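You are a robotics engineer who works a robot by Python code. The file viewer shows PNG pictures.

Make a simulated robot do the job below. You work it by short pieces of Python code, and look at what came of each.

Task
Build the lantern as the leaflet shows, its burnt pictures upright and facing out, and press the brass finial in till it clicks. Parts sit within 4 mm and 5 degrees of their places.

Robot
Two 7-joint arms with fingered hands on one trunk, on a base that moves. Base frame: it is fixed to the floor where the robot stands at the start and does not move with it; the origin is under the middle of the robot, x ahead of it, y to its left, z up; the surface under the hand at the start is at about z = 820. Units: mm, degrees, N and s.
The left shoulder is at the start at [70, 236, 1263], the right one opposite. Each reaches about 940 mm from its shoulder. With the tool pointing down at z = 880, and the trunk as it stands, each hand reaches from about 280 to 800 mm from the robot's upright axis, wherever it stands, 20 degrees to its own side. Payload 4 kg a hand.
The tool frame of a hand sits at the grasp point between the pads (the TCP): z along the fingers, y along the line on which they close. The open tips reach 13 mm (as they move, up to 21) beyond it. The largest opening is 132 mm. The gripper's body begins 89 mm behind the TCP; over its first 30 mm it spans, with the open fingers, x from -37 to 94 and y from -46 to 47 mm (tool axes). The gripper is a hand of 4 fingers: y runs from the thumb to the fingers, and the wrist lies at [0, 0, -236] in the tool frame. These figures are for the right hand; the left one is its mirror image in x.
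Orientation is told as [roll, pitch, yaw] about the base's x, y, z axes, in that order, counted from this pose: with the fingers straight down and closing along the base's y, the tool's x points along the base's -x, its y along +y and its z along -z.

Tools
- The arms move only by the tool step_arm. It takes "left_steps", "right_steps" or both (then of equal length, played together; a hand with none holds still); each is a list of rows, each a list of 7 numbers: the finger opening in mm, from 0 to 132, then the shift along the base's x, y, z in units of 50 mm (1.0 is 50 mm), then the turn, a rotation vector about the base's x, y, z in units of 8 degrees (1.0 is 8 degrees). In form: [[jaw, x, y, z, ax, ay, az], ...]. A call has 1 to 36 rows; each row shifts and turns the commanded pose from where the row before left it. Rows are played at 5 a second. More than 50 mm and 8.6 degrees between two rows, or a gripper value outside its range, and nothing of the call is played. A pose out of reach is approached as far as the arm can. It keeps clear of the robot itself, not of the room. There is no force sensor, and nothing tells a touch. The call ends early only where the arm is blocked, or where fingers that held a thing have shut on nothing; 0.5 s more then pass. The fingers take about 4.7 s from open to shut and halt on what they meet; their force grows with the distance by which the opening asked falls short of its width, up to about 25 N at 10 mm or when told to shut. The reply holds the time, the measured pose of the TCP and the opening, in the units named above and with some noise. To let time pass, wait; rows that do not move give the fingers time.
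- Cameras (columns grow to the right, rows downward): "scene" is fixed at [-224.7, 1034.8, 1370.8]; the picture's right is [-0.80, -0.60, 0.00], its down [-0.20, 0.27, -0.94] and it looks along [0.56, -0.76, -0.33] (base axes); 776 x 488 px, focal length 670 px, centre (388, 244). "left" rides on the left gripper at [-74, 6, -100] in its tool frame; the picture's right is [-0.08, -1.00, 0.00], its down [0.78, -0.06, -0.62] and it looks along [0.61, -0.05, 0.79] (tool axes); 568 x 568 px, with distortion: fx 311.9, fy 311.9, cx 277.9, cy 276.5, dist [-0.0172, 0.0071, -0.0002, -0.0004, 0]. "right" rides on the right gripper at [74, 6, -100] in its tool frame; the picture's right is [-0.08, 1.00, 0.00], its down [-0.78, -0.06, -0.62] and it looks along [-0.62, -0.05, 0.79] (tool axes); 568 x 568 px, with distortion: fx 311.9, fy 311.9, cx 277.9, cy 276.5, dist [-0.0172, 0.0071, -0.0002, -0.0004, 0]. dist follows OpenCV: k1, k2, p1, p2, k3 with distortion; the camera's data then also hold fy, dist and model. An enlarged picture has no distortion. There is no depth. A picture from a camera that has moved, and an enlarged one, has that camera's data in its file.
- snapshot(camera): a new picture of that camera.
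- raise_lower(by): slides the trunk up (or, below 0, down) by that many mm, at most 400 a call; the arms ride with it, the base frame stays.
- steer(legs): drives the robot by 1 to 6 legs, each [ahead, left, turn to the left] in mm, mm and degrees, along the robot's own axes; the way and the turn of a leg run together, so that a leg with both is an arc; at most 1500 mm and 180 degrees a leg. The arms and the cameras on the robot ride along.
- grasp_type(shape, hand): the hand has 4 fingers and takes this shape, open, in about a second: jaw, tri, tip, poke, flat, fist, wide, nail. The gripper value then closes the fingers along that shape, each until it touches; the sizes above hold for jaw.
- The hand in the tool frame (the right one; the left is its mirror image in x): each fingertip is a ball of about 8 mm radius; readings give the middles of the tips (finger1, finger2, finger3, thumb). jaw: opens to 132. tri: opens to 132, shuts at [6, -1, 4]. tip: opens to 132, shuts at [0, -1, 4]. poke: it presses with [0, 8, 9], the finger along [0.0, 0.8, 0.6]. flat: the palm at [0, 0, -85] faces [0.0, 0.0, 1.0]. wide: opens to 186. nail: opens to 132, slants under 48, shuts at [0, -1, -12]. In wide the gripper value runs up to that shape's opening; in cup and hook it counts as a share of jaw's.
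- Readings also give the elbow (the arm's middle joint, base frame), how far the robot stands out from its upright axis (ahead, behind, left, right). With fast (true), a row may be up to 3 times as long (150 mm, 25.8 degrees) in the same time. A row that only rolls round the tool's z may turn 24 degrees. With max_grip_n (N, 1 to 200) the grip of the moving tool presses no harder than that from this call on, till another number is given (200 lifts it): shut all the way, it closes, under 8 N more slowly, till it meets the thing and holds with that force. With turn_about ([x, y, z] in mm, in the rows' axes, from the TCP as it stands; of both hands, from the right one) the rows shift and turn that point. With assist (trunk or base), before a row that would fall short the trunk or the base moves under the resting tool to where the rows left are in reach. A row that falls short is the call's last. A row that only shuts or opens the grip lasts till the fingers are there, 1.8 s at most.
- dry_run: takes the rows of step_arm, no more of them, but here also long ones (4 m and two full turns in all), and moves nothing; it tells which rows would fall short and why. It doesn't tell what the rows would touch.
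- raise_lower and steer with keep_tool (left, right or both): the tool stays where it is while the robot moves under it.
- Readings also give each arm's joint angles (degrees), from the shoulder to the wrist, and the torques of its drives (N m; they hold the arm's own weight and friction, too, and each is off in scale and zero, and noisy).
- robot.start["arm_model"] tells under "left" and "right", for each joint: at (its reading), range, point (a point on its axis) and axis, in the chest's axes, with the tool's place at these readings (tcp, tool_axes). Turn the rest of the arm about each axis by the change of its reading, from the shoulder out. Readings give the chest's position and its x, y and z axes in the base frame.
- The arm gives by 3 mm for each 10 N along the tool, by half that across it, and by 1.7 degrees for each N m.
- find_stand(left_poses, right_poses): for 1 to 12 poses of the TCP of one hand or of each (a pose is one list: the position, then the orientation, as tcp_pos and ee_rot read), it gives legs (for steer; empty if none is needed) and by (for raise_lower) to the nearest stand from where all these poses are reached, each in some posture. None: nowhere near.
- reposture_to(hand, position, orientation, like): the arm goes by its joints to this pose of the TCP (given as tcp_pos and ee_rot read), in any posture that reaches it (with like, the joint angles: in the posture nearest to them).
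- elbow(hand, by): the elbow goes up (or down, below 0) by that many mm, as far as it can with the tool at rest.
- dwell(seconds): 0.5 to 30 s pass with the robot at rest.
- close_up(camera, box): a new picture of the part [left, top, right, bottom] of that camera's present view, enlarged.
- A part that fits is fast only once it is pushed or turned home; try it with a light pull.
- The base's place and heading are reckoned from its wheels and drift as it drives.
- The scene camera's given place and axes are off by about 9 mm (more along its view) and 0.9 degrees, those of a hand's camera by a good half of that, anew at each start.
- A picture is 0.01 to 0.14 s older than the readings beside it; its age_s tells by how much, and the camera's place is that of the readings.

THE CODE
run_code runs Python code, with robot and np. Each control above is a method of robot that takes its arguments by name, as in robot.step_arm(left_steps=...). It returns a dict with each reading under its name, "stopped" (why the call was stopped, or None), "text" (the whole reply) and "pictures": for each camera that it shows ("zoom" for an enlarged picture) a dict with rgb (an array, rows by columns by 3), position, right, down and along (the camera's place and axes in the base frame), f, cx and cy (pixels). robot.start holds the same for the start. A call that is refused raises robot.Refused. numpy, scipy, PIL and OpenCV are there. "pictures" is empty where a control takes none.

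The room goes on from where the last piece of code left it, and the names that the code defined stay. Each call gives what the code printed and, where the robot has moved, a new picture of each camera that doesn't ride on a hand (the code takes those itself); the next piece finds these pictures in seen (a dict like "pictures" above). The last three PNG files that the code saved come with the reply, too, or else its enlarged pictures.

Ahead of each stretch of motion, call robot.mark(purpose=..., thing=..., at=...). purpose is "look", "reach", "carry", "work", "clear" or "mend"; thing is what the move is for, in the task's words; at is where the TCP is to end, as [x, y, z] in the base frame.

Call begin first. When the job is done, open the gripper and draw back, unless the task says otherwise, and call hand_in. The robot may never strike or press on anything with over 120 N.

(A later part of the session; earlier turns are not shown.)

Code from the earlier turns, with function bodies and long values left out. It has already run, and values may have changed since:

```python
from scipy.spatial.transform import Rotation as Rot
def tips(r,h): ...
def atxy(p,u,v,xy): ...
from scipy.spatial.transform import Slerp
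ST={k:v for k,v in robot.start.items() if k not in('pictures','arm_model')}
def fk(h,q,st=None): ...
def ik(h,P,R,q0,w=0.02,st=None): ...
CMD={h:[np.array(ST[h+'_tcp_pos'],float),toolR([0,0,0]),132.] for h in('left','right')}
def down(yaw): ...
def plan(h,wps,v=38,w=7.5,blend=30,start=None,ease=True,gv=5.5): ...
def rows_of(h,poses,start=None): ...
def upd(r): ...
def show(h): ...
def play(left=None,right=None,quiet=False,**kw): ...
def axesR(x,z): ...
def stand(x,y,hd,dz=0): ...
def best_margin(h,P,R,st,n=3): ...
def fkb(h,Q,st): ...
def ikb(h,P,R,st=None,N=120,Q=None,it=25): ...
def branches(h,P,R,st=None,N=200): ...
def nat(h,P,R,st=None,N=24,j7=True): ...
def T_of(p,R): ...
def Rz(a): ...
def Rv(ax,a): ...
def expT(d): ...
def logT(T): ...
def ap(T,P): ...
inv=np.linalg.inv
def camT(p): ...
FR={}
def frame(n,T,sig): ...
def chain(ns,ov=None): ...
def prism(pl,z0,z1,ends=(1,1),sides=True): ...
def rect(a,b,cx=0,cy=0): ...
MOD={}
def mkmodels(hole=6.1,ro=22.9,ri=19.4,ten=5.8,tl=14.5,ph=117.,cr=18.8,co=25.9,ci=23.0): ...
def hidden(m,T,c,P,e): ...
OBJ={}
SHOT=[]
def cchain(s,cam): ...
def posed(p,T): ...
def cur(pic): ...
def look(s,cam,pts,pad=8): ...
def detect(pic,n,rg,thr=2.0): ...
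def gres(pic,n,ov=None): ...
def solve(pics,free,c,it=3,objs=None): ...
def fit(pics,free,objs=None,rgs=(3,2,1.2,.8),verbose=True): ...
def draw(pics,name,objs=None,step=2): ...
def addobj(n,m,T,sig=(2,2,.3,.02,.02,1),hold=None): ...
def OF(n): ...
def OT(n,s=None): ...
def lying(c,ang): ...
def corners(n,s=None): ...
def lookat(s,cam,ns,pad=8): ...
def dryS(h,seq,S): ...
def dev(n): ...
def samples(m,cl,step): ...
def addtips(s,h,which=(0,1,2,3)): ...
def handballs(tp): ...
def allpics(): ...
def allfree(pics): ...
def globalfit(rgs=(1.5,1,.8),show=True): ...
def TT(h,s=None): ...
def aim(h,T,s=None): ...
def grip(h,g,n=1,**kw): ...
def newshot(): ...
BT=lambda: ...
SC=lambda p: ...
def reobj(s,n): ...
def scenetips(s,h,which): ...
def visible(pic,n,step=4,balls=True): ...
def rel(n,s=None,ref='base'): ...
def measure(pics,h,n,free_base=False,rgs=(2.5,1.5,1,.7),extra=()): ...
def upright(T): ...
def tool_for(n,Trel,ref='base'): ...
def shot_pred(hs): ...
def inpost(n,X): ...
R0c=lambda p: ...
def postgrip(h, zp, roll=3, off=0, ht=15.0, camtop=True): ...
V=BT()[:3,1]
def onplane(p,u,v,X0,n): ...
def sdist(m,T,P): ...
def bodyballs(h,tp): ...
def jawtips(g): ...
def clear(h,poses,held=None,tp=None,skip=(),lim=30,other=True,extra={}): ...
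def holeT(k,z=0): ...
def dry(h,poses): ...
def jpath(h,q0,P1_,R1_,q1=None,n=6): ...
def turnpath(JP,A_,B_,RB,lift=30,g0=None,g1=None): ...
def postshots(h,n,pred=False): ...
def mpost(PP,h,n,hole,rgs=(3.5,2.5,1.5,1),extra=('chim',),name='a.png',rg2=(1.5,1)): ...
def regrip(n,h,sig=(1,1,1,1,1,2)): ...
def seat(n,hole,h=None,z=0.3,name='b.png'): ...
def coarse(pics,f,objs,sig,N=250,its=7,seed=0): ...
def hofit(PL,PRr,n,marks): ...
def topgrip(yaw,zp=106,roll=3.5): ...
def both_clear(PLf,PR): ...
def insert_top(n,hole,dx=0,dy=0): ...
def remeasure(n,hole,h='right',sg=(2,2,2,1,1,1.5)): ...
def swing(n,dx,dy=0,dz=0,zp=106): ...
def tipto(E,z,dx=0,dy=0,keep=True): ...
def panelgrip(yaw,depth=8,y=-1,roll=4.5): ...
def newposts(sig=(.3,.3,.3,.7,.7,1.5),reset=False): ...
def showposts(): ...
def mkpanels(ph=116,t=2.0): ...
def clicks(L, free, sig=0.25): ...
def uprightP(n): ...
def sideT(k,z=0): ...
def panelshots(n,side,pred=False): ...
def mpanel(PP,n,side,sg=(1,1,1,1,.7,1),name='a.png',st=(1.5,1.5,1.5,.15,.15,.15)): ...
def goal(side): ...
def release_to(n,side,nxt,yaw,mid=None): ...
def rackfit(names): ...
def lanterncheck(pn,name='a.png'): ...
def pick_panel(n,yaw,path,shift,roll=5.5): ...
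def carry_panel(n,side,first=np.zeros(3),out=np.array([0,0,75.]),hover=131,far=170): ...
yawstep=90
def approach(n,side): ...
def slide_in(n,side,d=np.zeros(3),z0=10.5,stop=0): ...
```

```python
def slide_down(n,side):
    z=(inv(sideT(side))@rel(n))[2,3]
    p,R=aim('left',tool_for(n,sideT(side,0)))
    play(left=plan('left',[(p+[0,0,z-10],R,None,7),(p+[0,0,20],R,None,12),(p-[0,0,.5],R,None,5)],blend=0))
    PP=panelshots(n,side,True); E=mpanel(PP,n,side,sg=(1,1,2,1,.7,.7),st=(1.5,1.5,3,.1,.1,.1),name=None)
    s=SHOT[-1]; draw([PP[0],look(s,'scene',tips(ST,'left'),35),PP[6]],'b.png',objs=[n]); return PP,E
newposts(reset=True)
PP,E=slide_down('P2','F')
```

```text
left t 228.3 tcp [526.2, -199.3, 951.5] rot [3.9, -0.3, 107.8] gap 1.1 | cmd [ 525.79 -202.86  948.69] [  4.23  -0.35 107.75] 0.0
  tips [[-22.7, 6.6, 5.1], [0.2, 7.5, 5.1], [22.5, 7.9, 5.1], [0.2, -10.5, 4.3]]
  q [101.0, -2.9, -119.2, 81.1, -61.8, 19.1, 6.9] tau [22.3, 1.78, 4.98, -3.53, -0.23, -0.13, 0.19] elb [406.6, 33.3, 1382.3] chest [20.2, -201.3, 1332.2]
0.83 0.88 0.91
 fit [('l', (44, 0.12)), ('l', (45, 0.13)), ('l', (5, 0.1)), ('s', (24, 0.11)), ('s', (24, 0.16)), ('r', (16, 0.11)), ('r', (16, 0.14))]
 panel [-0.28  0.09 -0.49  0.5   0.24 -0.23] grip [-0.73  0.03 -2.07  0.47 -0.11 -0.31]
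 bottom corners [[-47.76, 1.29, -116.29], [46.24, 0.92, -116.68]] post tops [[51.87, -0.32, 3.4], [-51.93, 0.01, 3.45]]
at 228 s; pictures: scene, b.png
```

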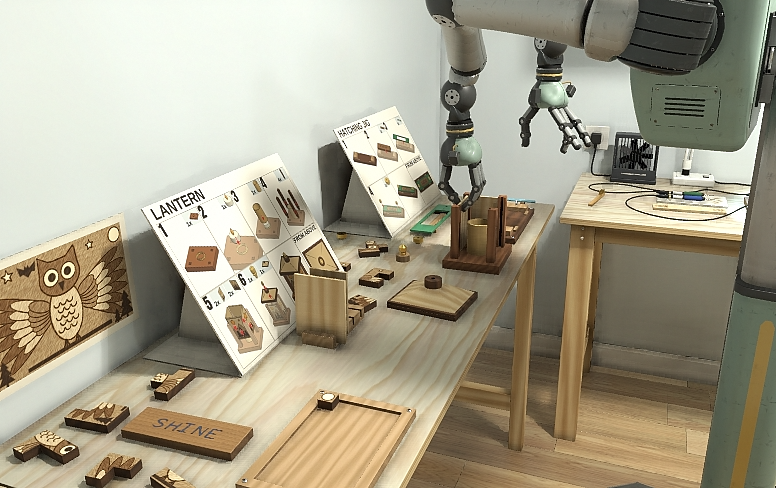

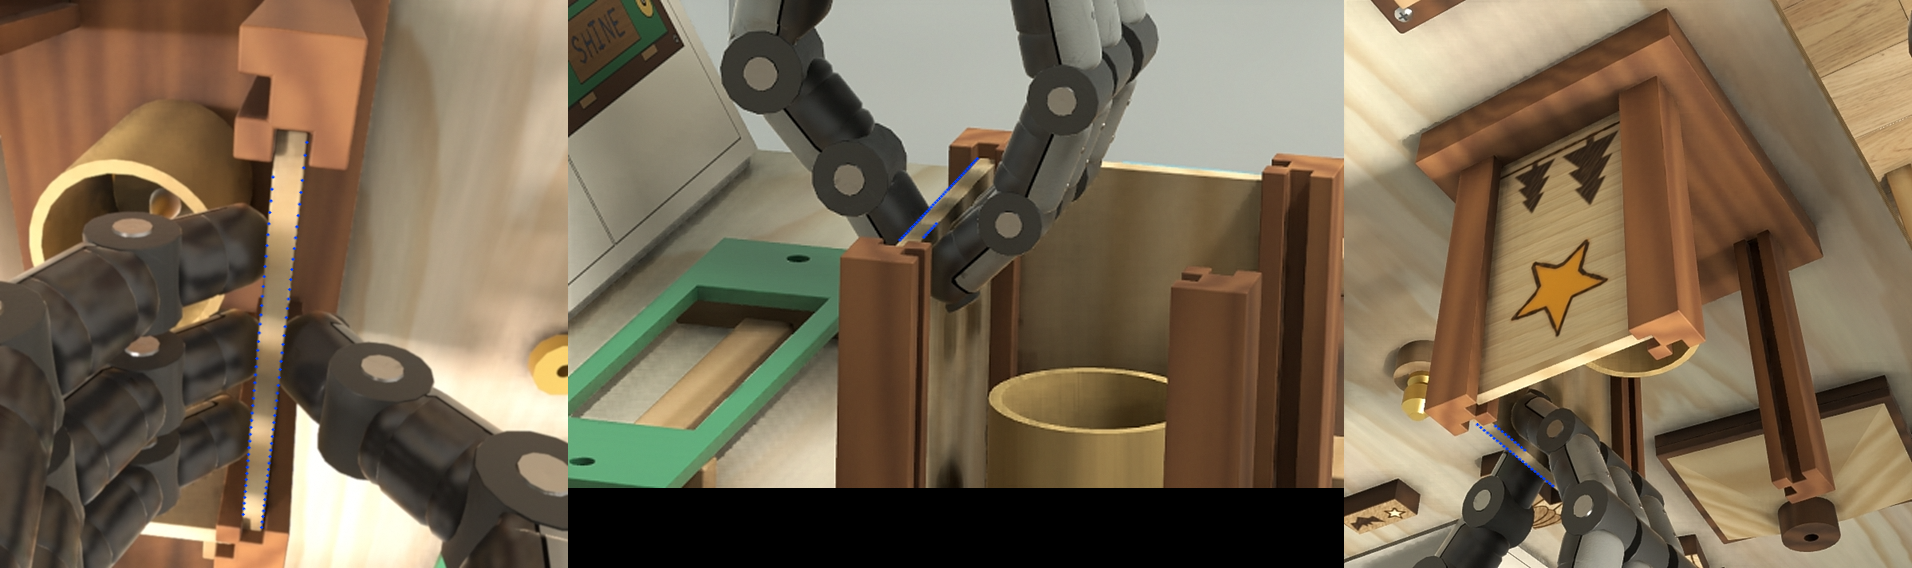

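```python
s=SHOT[-1]
for n in('P3','P4'): addobj(n,OBJ[n][0],FR[OF(n)]['T'],(.3,4,.1,2,.1,.7)); reobj(s,n)
Q=[lookat(s,'scene',['P3','P4'],8)]; fit(Q,[OF('P3'),OF('P4')],objs=['P3','P4'],rgs=(2,1.2,.8))
for n in('P3','P4'): print(n,logT(rel(n)))
assert rel('P4')[1,3]-rel('P3')[1,3]>31
release_to('P2','F','P3',0)
rackfit(['P3','P4']); lanterncheck({'P1':'R','P2':'F'})
```

```text
scene 66 {'P3': (97, 0.04), 'P4': (147, 0.07)}
P3 [163.97 436.19 101.09   1.49  -0.08  -0.97]
P4 [164.68 470.06 101.09   1.63  -0.02  -1.1 ]
clear 21 {('hand', 'C'): (18.5, 0), ('hand', 'D'): (13.8, 1), ('hand', 'P1'): (12.6, 0), ('hand', 'P2'): (4.7, 0), ('hand', 'P3'): (12.1, 20), ('hand', 'P4'): (16.6, 20)}
every row is in reach
left t 234.9 tcp [517.6, 261.0, 966.6] rot [5.2, -0.1, 16.4] gap 9.7 | cmd [516.89 255.44 963.91] [ 5.5   0.   16.29] 10.0
  tips [[-23.3, 12.7, 5.1], [-0.3, 13.7, 5.3], [23.1, 13.0, 4.7], [0.5, -15.1, 4.0]]
  q [109.2, 49.2, -130.8, 90.2, -67.8, 8.7, -130.7] tau [20.99, -4.53, 5.81, -3.53, -0.27, -0.22, 0.21] elb [273.8, 311.0, 1394.5] chest [19.7, -197.8, 1332.7]
0.75
  left 68 {'P3': (85, 0.1), 'P4': (56, 0.06)}
  left 68 {'roof': (173, 0.14)}
  scene 68 {'P3': (98, 0.05), 'P4': (146, 0.05), 'roof': (18, 0.22)}
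  scene 68 {'P3': (66, 0.04), 'P4': (80, 0.04)}
[-0.12 -3.34  1.38 -0.01 -0.05  0.04]
P3 [163.9  436.16 101.08   1.72  -0.04  -0.94]
P4 [164.63 469.91 101.06   1.78  -0.01  -1.05]
   FL top [  0.37  -0.25 119.44] yaw 0.2
   FR top [  0.13  -0.03 119.39] yaw -0.3
   NR top [  0.33   0.11 119.4 ] yaw -0.0
   NL top [  0.59   0.14 119.49] yaw -0.2
   P1 [ 0.    0.33 -0.48 -0.03  0.04 -0.04]
   P2 [-0.05 -0.01 -0.1  -0.02 -0.09 -0.11]
at 235 s; pictures: scene, b.png, a.png
```

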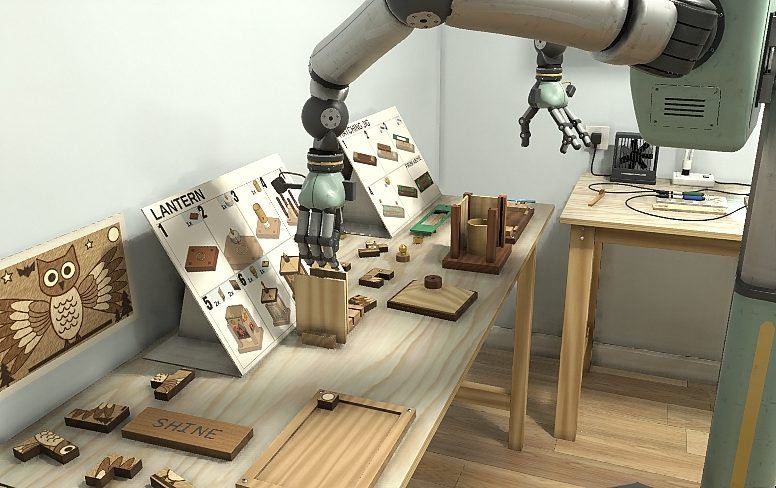

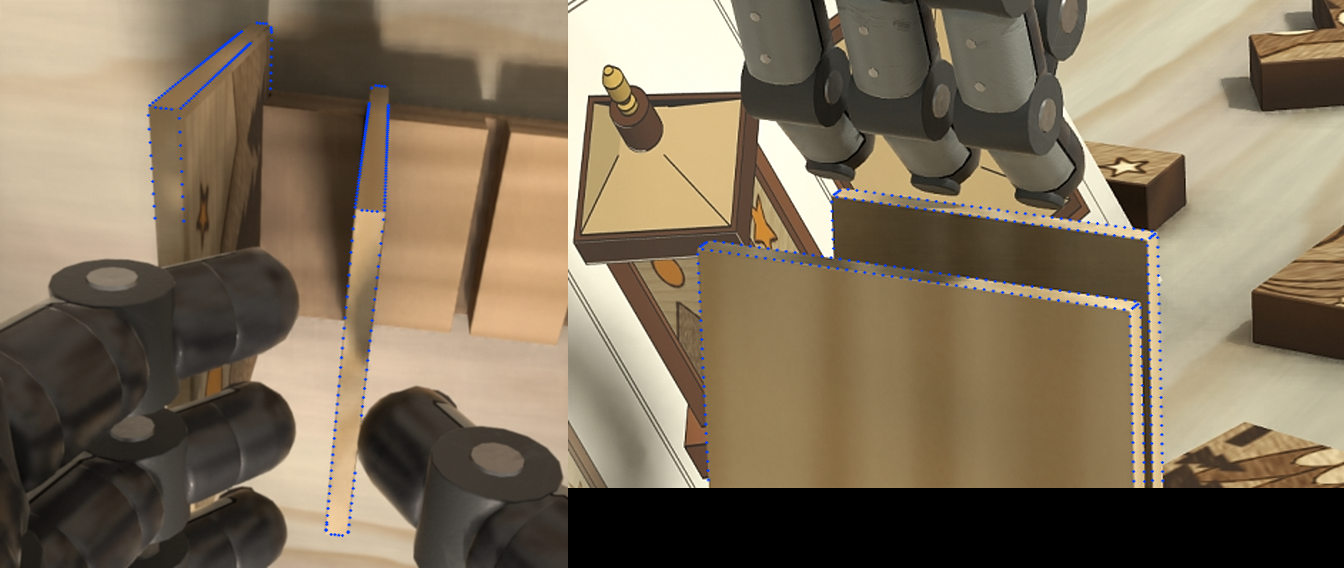

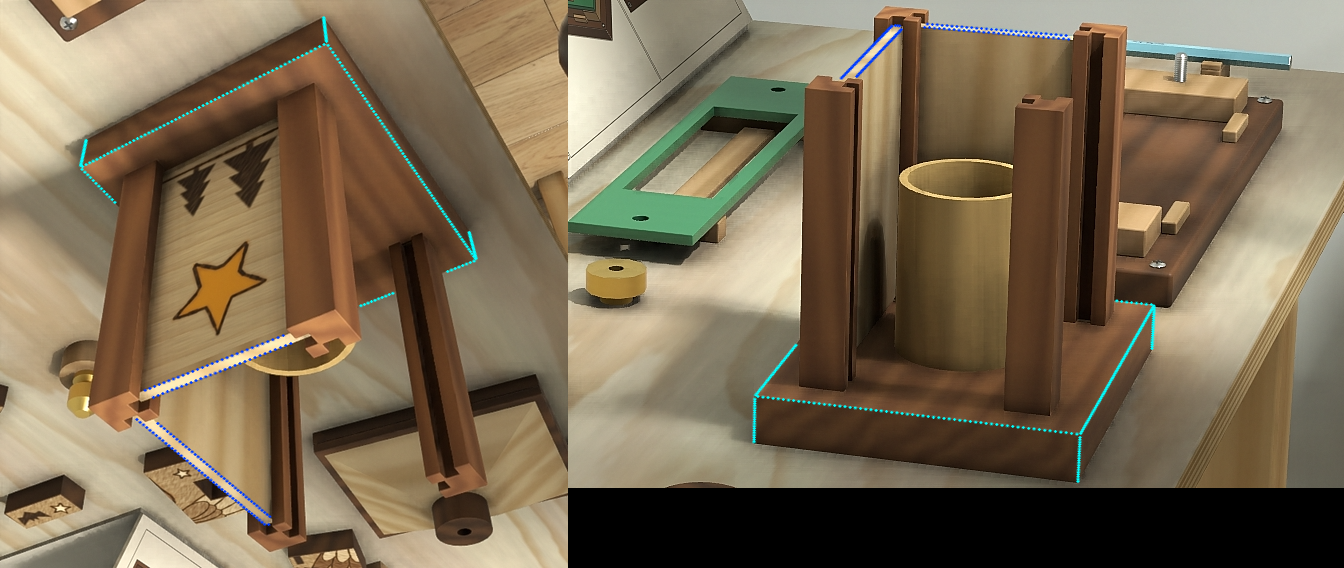

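```python
pick_panel('P3',0,[(11.6,-9,7),(11.2,0,5),(10.6,7.8,4)],4.0,roll=5.0)
tp=ap(inv(FR[OF('P3')]['T']),ST['left_fingertips']); assert tp[:,2].max()<-6 and abs(tp[:,1]).max()<11.5
yawstep=180
PP,E=carry_panel('P3','L',V*1.5,np.array([0,0,75.])-V*30,far=150)
```

```text
left t 238.0 tcp [514.5, 256.5, 937.1] rot [4.6, 0.3, 16.4] gap 0.0 | cmd [514.96 253.02 936.01] [ 5.1   0.14 16.26] 0
  tips [[-22.8, 8.6, 5.0], [0.0, 7.6, 5.9], [23.3, 7.1, 5.6], [0.2, -10.2, 4.2]]
  q [103.3, 50.1, -126.7, 88.7, -67.3, 6.1, -131.9] tau [20.96, -3.35, 5.92, -2.94, -0.27, -0.2, 0.19] elb [274.3, 314.6, 1367.7] chest [19.7, -197.8, 1333.1]
  left 69 {'P3': (93, 0.1)}
  scene 69 {'P3': (18, 0.05)}
0.87 [ 1.35  0.02  0.63  2.13 -0.07 -0.17] tips in panel [[21.4, 9.4, -9.0], [-1.4, 8.3, -9.9], [-24.7, 7.8, -9.6], [-1.5, -9.5, -9.1]]
  left 70 {'P3': (130, 0.09)}
  scene 70 {'P3': (43, 0.12)}
0.85 [-0.3   0.18 -0.32 -1.71 -0.16  0.09]
clear 31 {('hand', 'P4'): (24.6, 0), ('held', 'P4'): (31.6, 0), ('held', 'rack'): (17.7, 0), ('held', 'table'): (38.0, 0), ('held', 'C'): (9.6, 30), ('held', 'P2'): (15.0, 30), ('held', 'B'): (9.5, 30)}
every row is in reach
left t 246.6 tcp [474.5, -158.9, 1082.4] rot [4.5, 0.3, -162.5] gap 0.0 | cmd [ 475.27 -163.45 1080.73] [   4.59    0.22 -162.66] 0.0
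  tips [[-22.8, 8.6, 5.0], [0.0, 7.6, 5.9], [23.7, 7.6, 5.4], [0.2, -10.2, 4.2]]
  q [113.3, 14.1, -105.9, 108.4, -68.9, 16.6, 106.8] tau [20.91, 1.75, 6.27, -3.97, 0.15, -0.22, 0.17] elb [376.7, 130.0, 1460.2] chest [20.8, -199.5, 1332.5]
0.82 0.86 0.83
 fit [('l', (127, 0.1)), ('l', (91, 0.11)), ('l', (24, 0.09)), ('s', (58, 0.13)), ('s', (130, 0.2)), ('r', (33, 0.15)), ('r', (21, 0.07))]
 panel [ -0.34  -1.89 131.19   0.84   0.34   1.23] grip [-0.59 -0.53 -0.32  0.84  0.47  1.07]
 bottom corners [[-36.04, -0.95, 15.41], [33.94, 0.56, 15.0]] post tops [[-40.32, 0.13, 3.39], [39.45, -0.28, 3.37]]
at 247 s; pictures: scene, c.png, a.png
```

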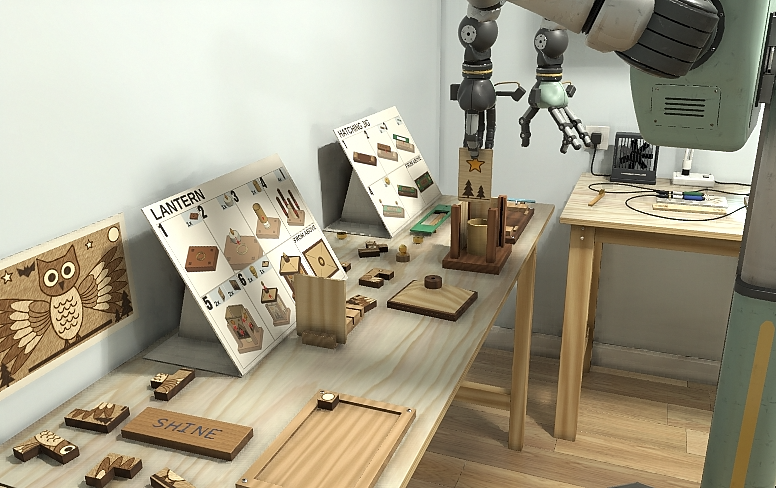

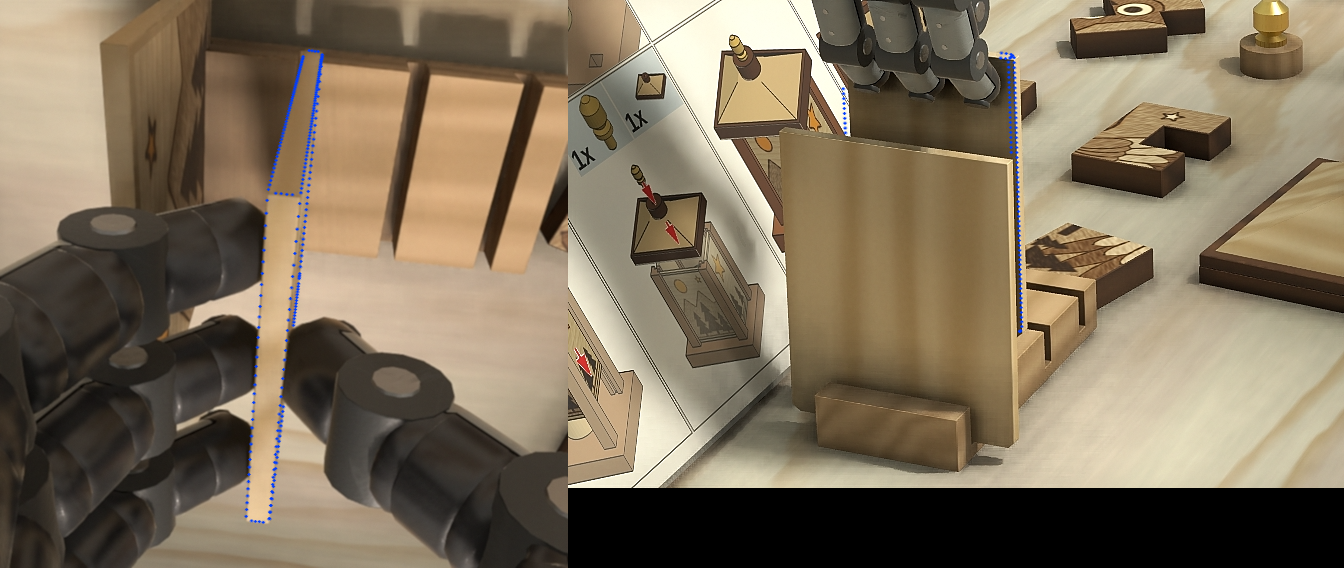

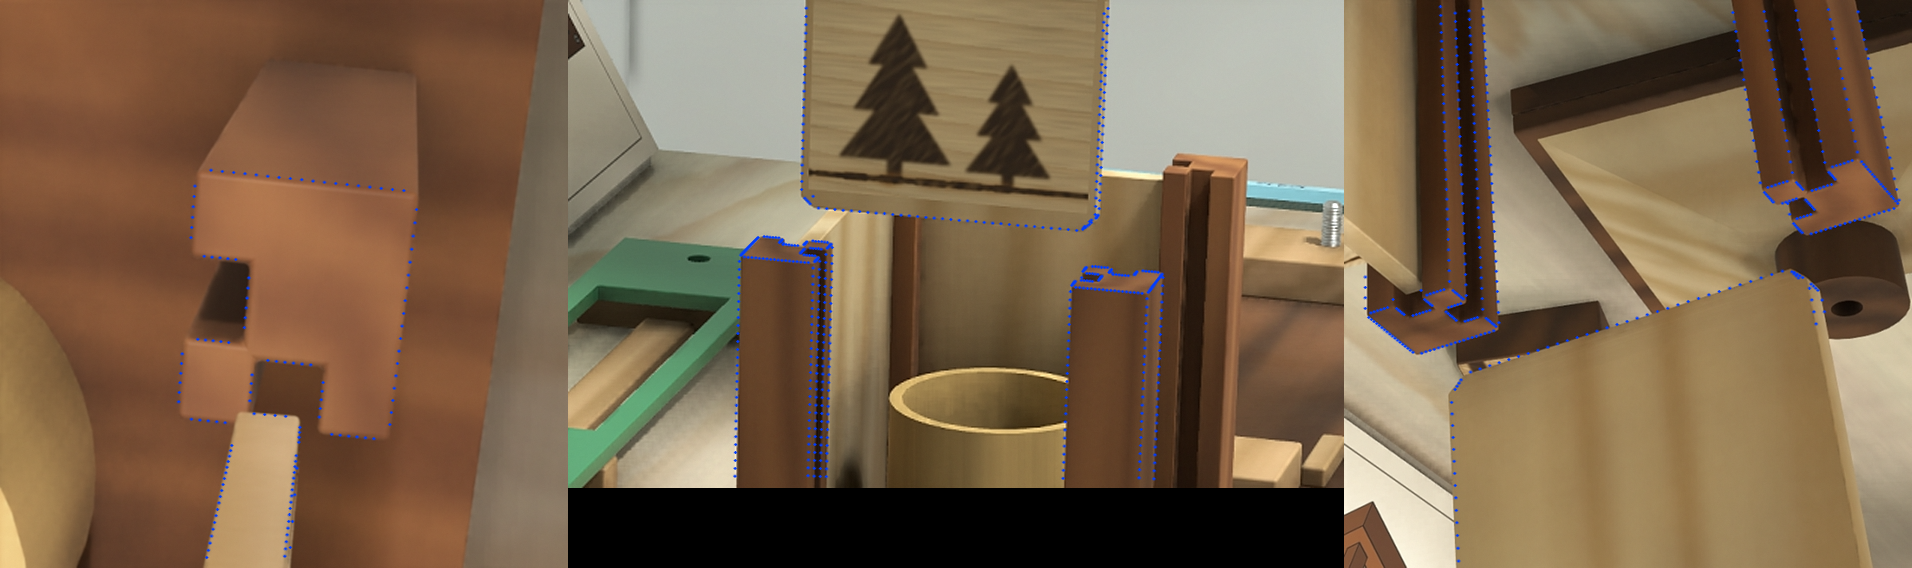

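```python
PP,E=approach('P3','L'); print(ap(inv(FR[OF('P3')]['T']),ST['left_fingertips']))
```

```text
0.8 0.9 0.85
 fit [('l', (125, 0.12)), ('l', (93, 0.1)), ('l', (29, 0.07)), ('s', (64, 0.11)), ('s', (133, 0.2)), ('r', (39, 0.09)), ('r', (31, 0.05))]
 panel [ -1.01  -0.77 121.53  -0.24  -0.09  -0.71] grip [ 0.17 -0.01  0.17  0.05  0.07 -0.38]
 bottom corners [[-35.83, -0.81, 5.48], [34.16, -1.68, 5.59]] post tops [[-40.33, 0.17, 3.35], [39.45, -0.26, 3.4]]
[[ 22.32   9.55  -8.22]
 [ -0.49   8.85  -9.31]
 [-22.89   9.53  -8.5 ]
 [ -0.88  -9.02  -8.77]]
at 248 s; pictures: scene, a.png
```

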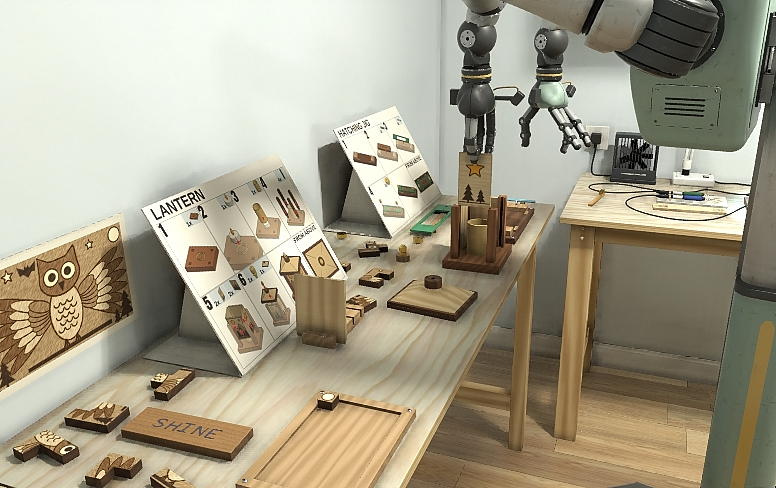

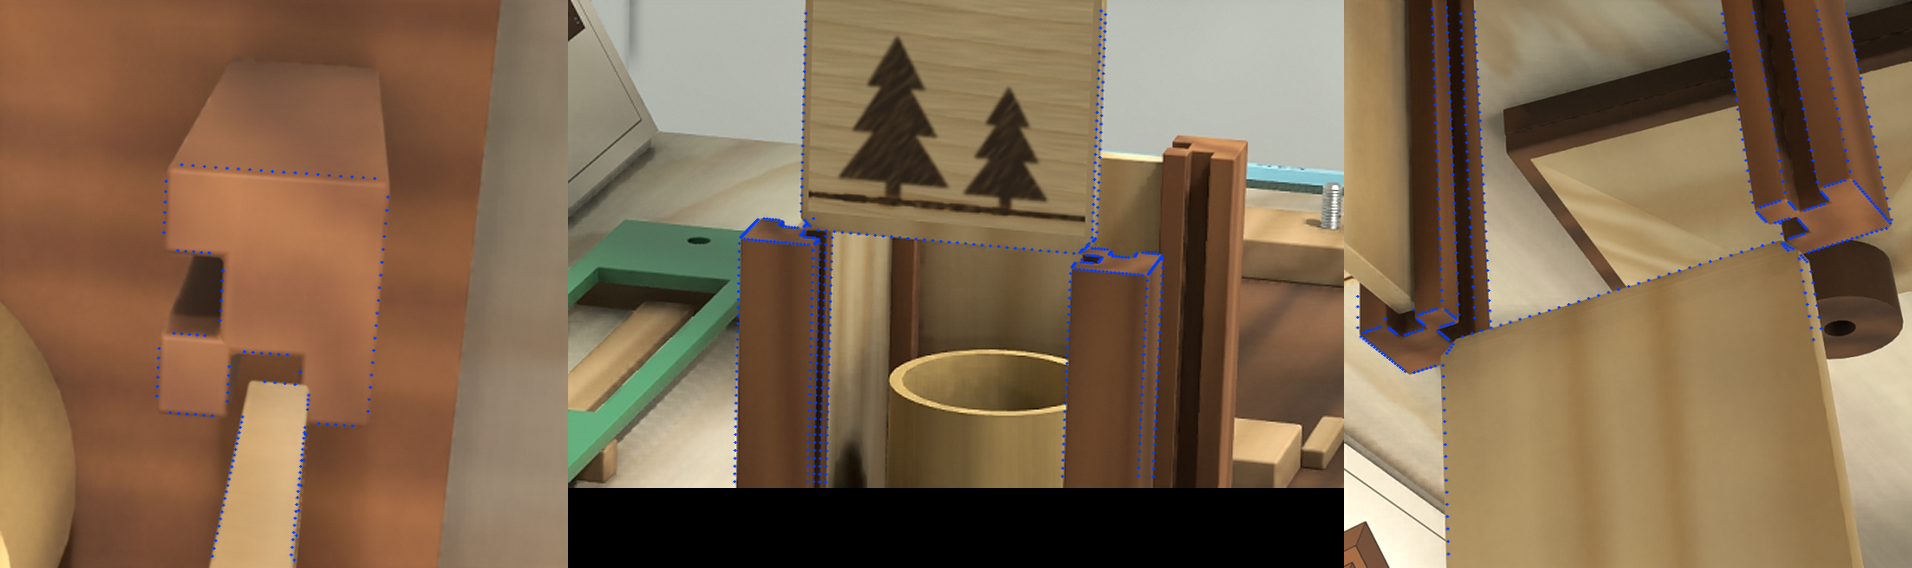

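```python
def nudge(n,side,E,z=4.2):
    g=goal(side); dyaw=logT(g)[5]-logT(E)[5]; Rn=Rz(dyaw)@E[:3,:3]; b=np.array([g[0,3],g[1,3],z])
    p,R=aim('left',tool_for(n,sideT(side)@T_of(b-Rn@[0,0,-116],Rn)))
    play(left=[(p+[0,0,.5],R,0),(p,R,0)],quiet=True)
    PP=panelshots(n,side,True); E=mpanel(PP,n,side,sg=(.5,.5,.5,.5,.3,.5),st=(.7,.7,.7,.1,.1,.1)); return PP,E
def lateral(n,side,E):
    w=MOD[OBJ[n][0]]['box'][0][1][0]; return ap(inv(goal(side))@E,[[-w,0,-116],[w,0,-116]])[:,1]
def start_in(n,side,z0=9):
    p,R=CMD['left'][:2]
    robot.mark(purpose='work',thing='panel',at=[float(x) for x in p-[0,0,120]])
    play(left=[(p-[0,0,z*z0/9],R,0) for z in(.9,2.2,4,6.3,9)])
    PP=panelshots(n,side,True); E=mpanel(PP,n,side,sg=(1,1,2,1,.7,.7),st=(1,1,1.5,.1,.1,.1)); return PP,E
PP,E=nudge('P3','L',E); print(lateral('P3','L',E))
if abs(lateral('P3','L',E)).max()<0.45: PP,E=start_in('P3','L')
```

```text
0.82 0.92 0.85
 fit [('l', (126, 0.12)), ('l', (93, 0.11)), ('l', (30, 0.07)), ('s', (63, 0.12)), ('s', (132, 0.18)), ('r', (41, 0.09)), ('r', (34, 0.08))]
 panel [ -0.88  -0.03 120.38  -0.16  -0.09  -0.74] grip [-0.07 -0.01 -0.23  0.02 -0.03 -0.01]
 bottom corners [[-35.69, 0.1, 4.32], [34.3, -0.81, 4.43]] post tops [[-40.32, 0.07, 3.36], [39.48, -0.34, 3.39]]
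[ 0.06 -0.5 ]
at 248 s; pictures: scene, a.png
```

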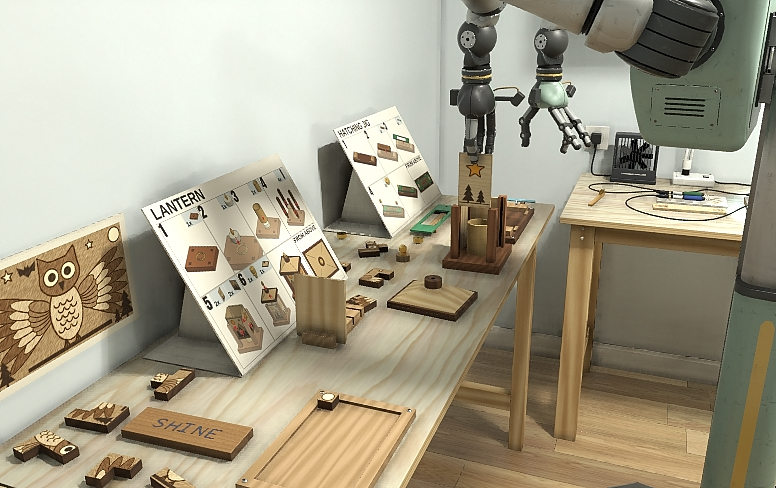

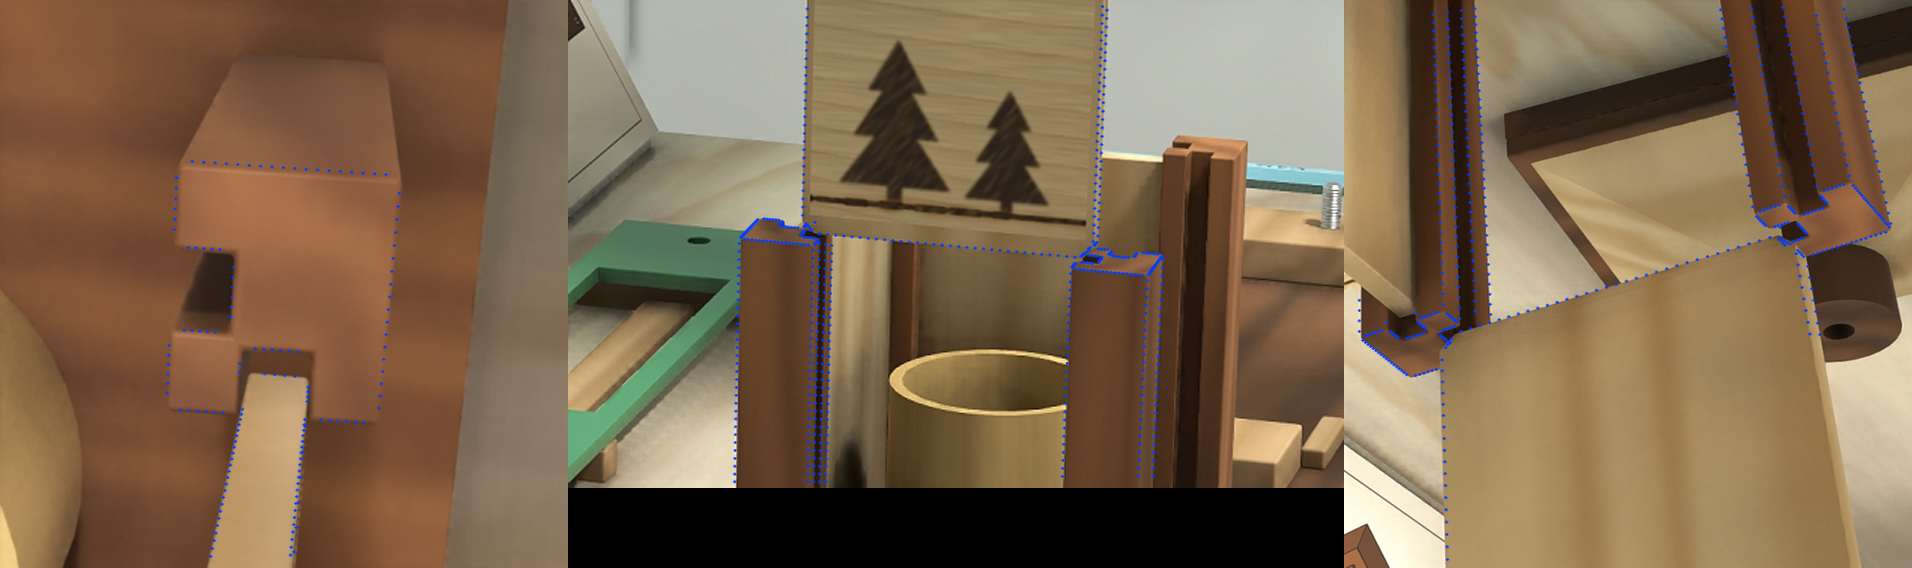

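```python
def ok_in(n,side,E):
    w=MOD[OBJ[n][0]]['box'][0][1][0]; B=ap(E,[[-w,0,-116],[w,0,-116]])
    return B[:,2].max()<-2 and abs(lateral(n,side,E)).max()<1.1 and abs(dev(OF(n))[2])<1.2
PP,E=start_in('P3','L')
if ok_in('P3','L',E):
    newposts(reset=True); PP,E=slide_down('P3','L')
```

```text
left t 249.8 tcp [474.9, -161.1, 1061.6] rot [3.4, -0.3, -164.2] gap 0.0 | cmd [ 475.81 -166.39 1060.39] [   3.75   -0.13 -163.79] 0
  tips [[-22.8, 8.6, 5.0], [0.0, 7.6, 5.9], [22.4, 8.1, 5.0], [0.2, -10.2, 4.2]]
  q [111.2, 12.4, -107.5, 106.6, -68.4, 15.5, 104.6] tau [21.31, 0.81, 6.3, -4.13, 0.15, -0.19, 0.14] elb [381.2, 119.6, 1450.8] chest [20.8, -199.5, 1332.5]
0.84 0.92 0.88
 fit [('l', (115, 0.12)), ('l', (82, 0.1)), ('l', (28, 0.09)), ('s', (53, 0.1)), ('s', (116, 0.16)), ('r', (32, 0.05)), ('r', (25, 0.05))]
 panel [ -0.25   0.05 110.46  -0.25  -0.08  -0.68] grip [ 0.21  0.01  0.14 -0.05  0.04  0.05]
 bottom corners [[-35.09, -0.04, -5.59], [34.9, -0.86, -5.5]] post tops [[-40.28, 0.13, 3.36], [39.47, -0.29, 3.4]]
left t 253.2 tcp [475.6, -161.9, 952.5] rot [3.7, -0.2, -163.1] gap 0.0 | cmd [ 475.56 -166.43  949.44] [   4.     -0.05 -163.11] 0.0
  tips [[-22.8, 8.6, 5.0], [0.0, 7.6, 5.9], [22.4, 8.1, 5.0], [0.2, -10.2, 4.2]]
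  q [99.8, 9.9, -114.7, 102.4, -61.9, 3.9, 102.7] tau [21.63, 0.13, 5.93, -2.93, 0.0, -0.22, 0.13] elb [400.8, 107.4, 1380.0] chest [20.4, -199.8, 1333.8]
0.73 0.88 0.91
 fit [('l', (38, 0.08)), ('l', (38, 0.16)), ('l', (6, 0.05)), ('s', (14, 0.04)), ('s', (14, 0.03))]
 panel [-1.2   0.77 -0.17 -0.78 -0.15 -0.51] grip [-0.31  0.16  0.11 -0.93 -0.21 -0.8 ]
 bottom corners [[-35.9, -0.49, -116.25], [34.1, -1.11, -116.06]] post tops [[-41.45, 1.0, 3.67], [39.71, -0.02, 3.61]]
at 253 s; pictures: scene, a.png, b.png
```

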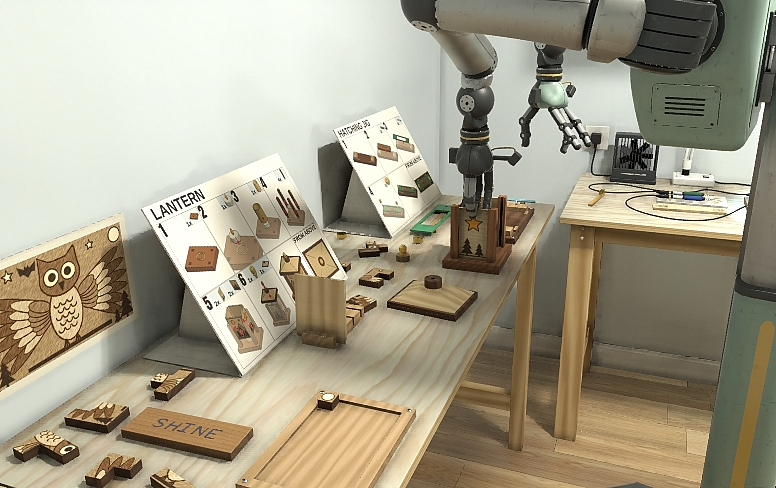

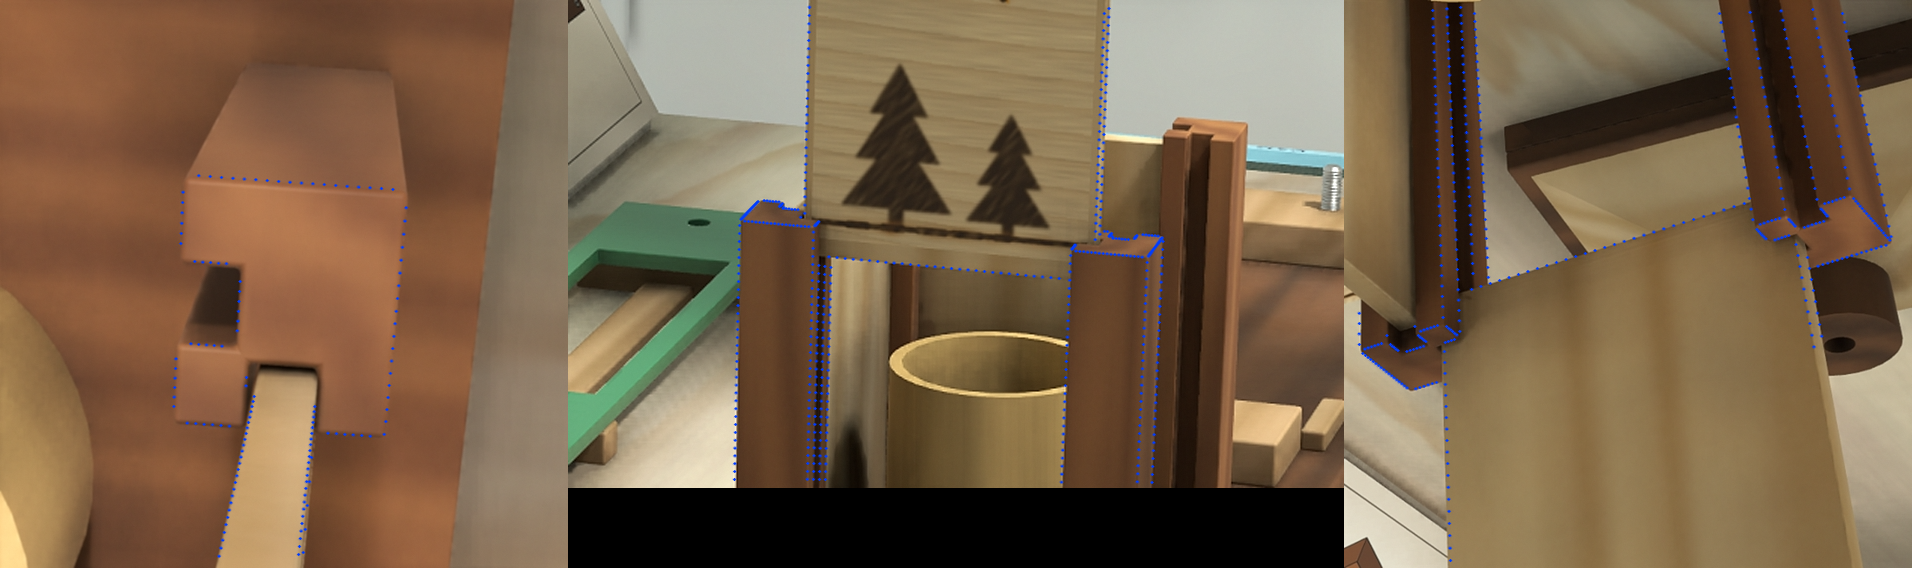

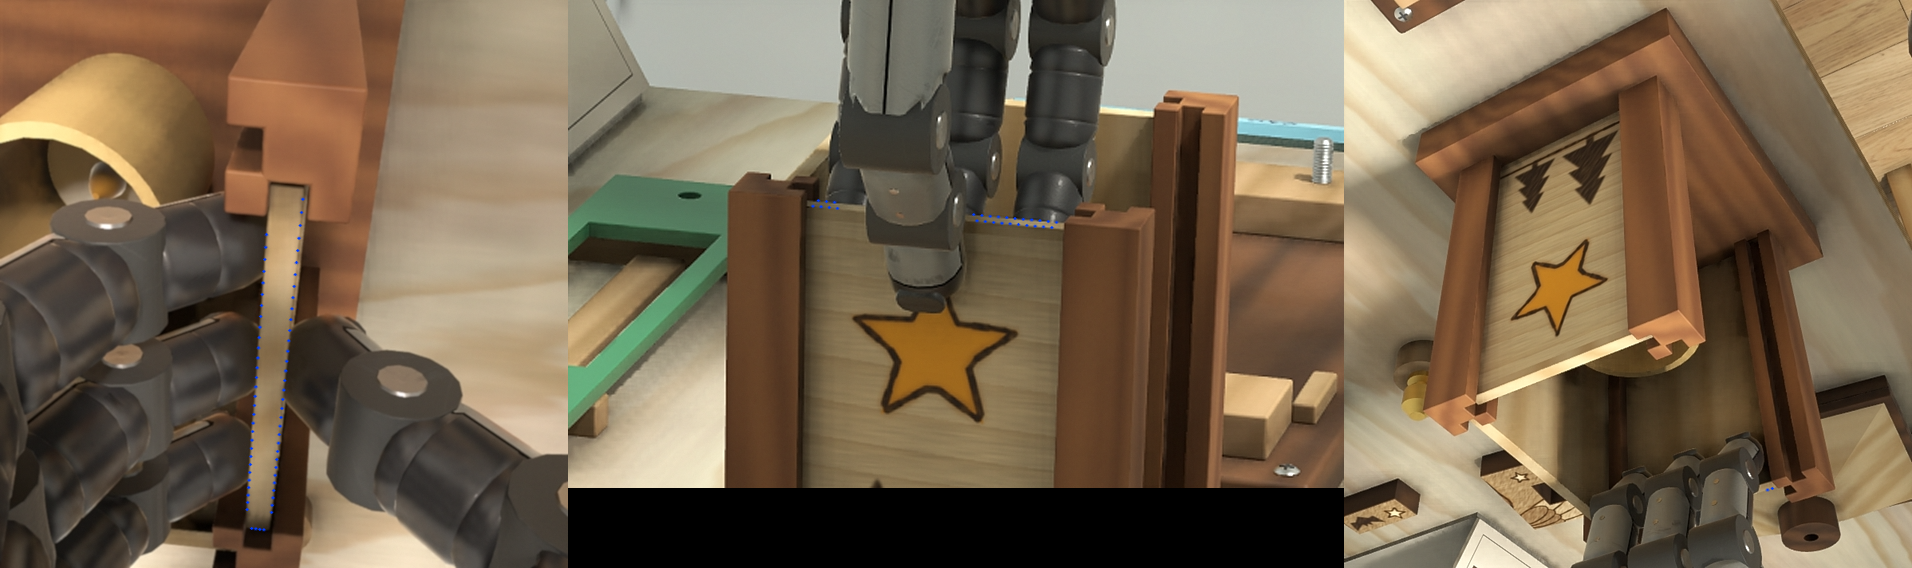

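```python
import inspect
release_to('P3','L','P4',180)
rackfit(['P4']); lanterncheck({'P1':'R','P2':'F','P3':'L'})
```

```text
clear 21 {('hand', 'B'): (8.2, 0), ('hand', 'C'): (9.6, 0), ('hand', 'P2'): (5.2, 0), ('hand', 'P3'): (3.7, 0), ('hand', 'P4'): (13.2, 20)}
every row is in reach
left t 259.7 tcp [506.9, 291.9, 965.6] rot [5.4, -0.3, -163.7] gap 11.1 | cmd [507.58 287.15 963.89] [   5.5     0.   -163.79] 10.0
  tips [[-23.0, 13.9, 5.2], [-0.8, 12.6, 5.5], [23.0, 13.5, 4.6], [-0.3, -15.5, 3.1]]
  q [106.6, 59.7, -125.7, 86.6, -66.0, 13.9, 37.2] tau [19.11, -4.79, 6.4, -2.92, 0.02, -0.12, 0.22] elb [222.0, 345.2, 1373.6] chest [21.3, -197.6, 1334.1]
0.82
  left 77 {'P4': (99, 0.07)}
  left 77 {'roof': (25, 0.04)}
  scene 77 {'P4': (142, 0.06), 'roof': (5, 0.3)}
  scene 77 {'P4': (78, 0.06)}
[-0.75  1.69  0.33 -0.01 -0.07  0.02]
P4 [164.19 470.79 101.32   1.71  -0.02  -1.16]
   FL top [  0.34  -0.37 119.43] yaw 0.8
   FR top [  0.09  -0.06 119.42] yaw 0.1
   NR top [  0.32   0.15 119.42] yaw -0.0
   NL top [  0.37   0.04 119.47] yaw -0.3
   P1 [ 0.    0.35 -0.47 -0.03  0.04 -0.05]
   P2 [-0.05  0.08 -0.01 -0.02 -0.11 -0.15]
   P3 [ 0.    0.35 -0.47 -0.01  0.   -0.12]
at 260 s; pictures: scene, b.png, a.png
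```

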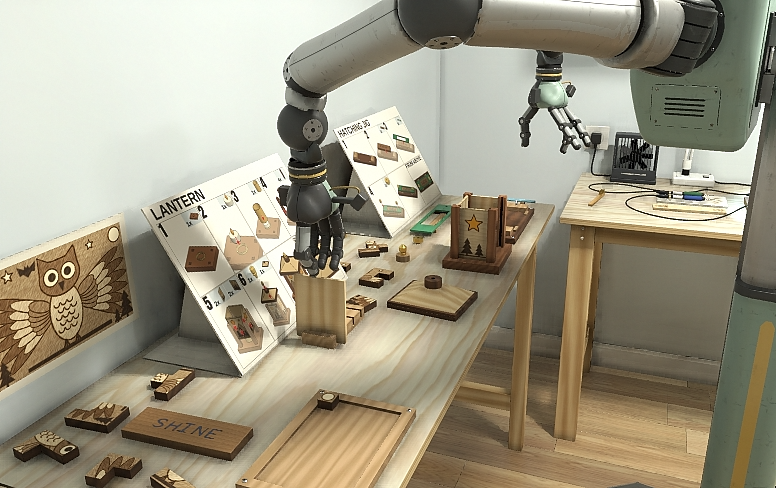

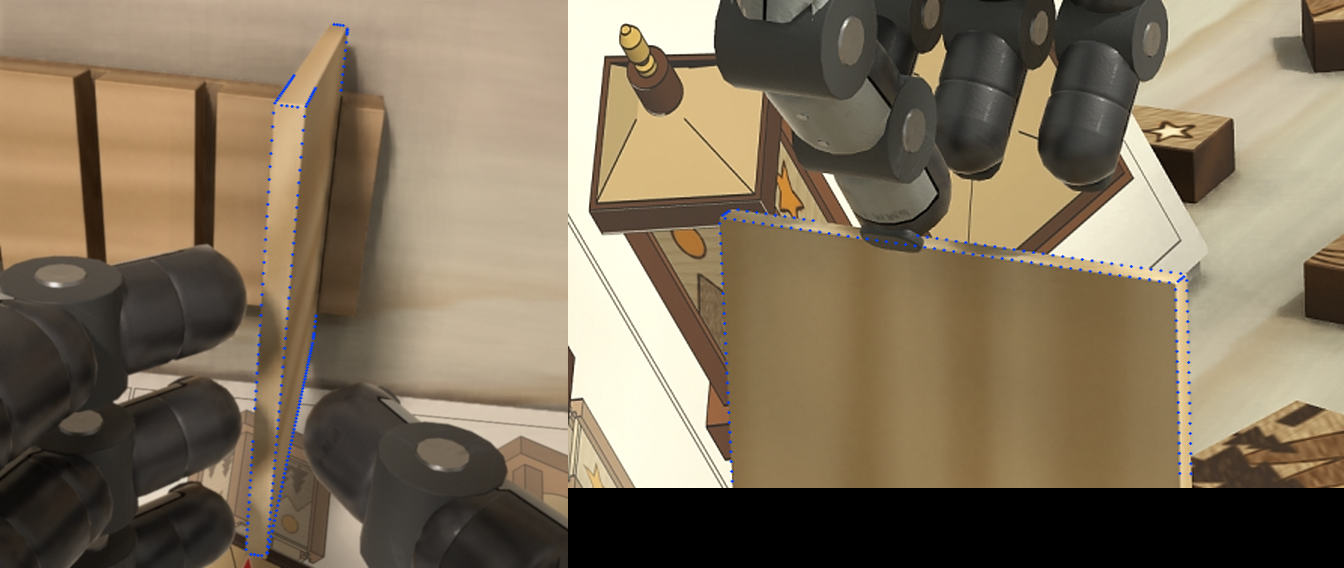

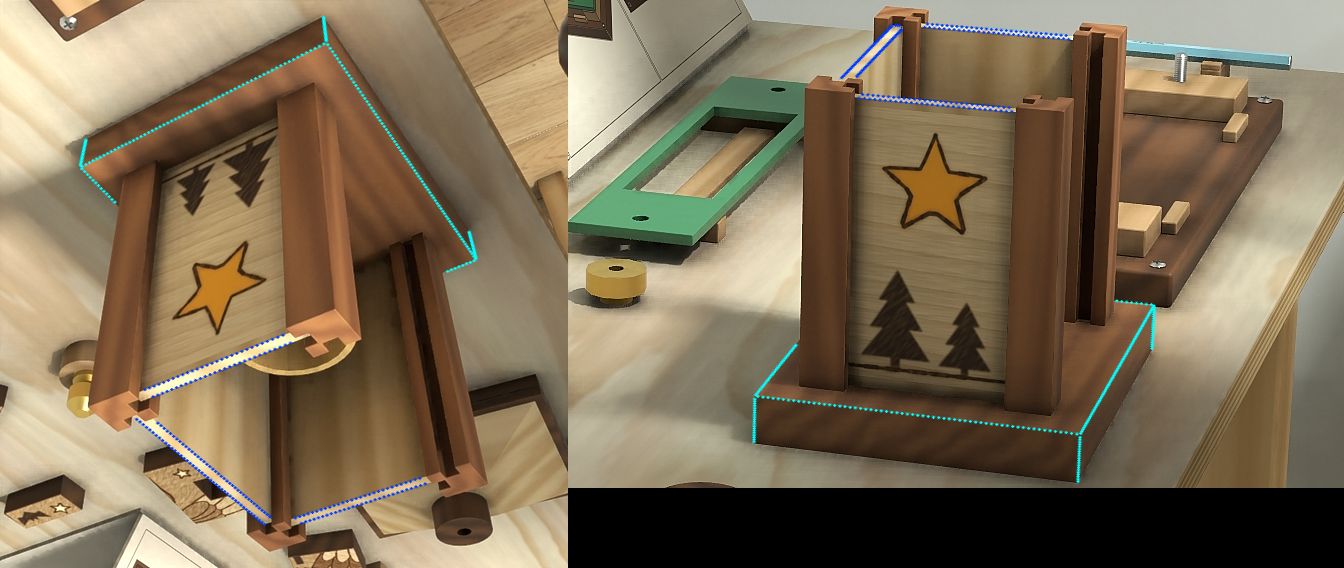

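```python
s=SHOT[-1]
q=lookat(s,'right',['P4'],5)
print(q is None)
if q: draw([q],'a.png',objs=['P4'])
```

```text
False
at 260 s; pictures: a.png
```

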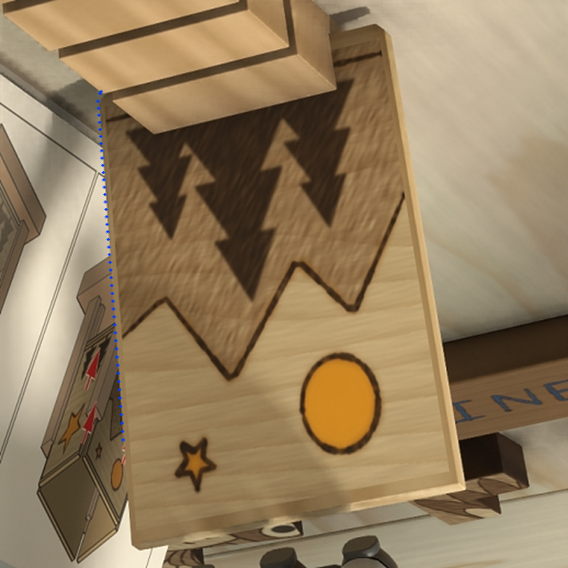

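```python
pick_panel('P4',180,[(11.6,-9,7),(11.2,0,5),(10.6,8.5,4)],0,roll=5)
```

```text
left t 262.9 tcp [506.9, 291.4, 937.8] rot [4.8, 0.0, -163.6] gap 0.4 | cmd [507.33 286.74 935.24] [   4.92    0.21 -163.9 ] 0
  tips [[-23.0, 9.2, 4.7], [-0.4, 8.8, 6.6], [23.1, 8.2, 4.9], [-0.8, -10.4, 3.7]]
  q [103.0, 58.8, -125.6, 85.6, -62.9, 12.2, 37.6] tau [19.62, -3.52, 6.11, -2.99, 0.06, -0.03, 0.19] elb [231.7, 344.5, 1359.3] chest [21.3, -197.7, 1334.1]
  left 78 {'P4': (98, 0.12)}
  scene 78 {'P4': (70, 0.06)}
0.87 [-0.71 -1.06  0.69  1.18  0.07  0.02] tips in panel [[-22.3, -9.3, -8.8], [0.3, -9.1, -10.7], [23.8, -8.4, -9.1], [-0.1, 10.3, -9.9]]
at 263 s; pictures: scene, c.png
```

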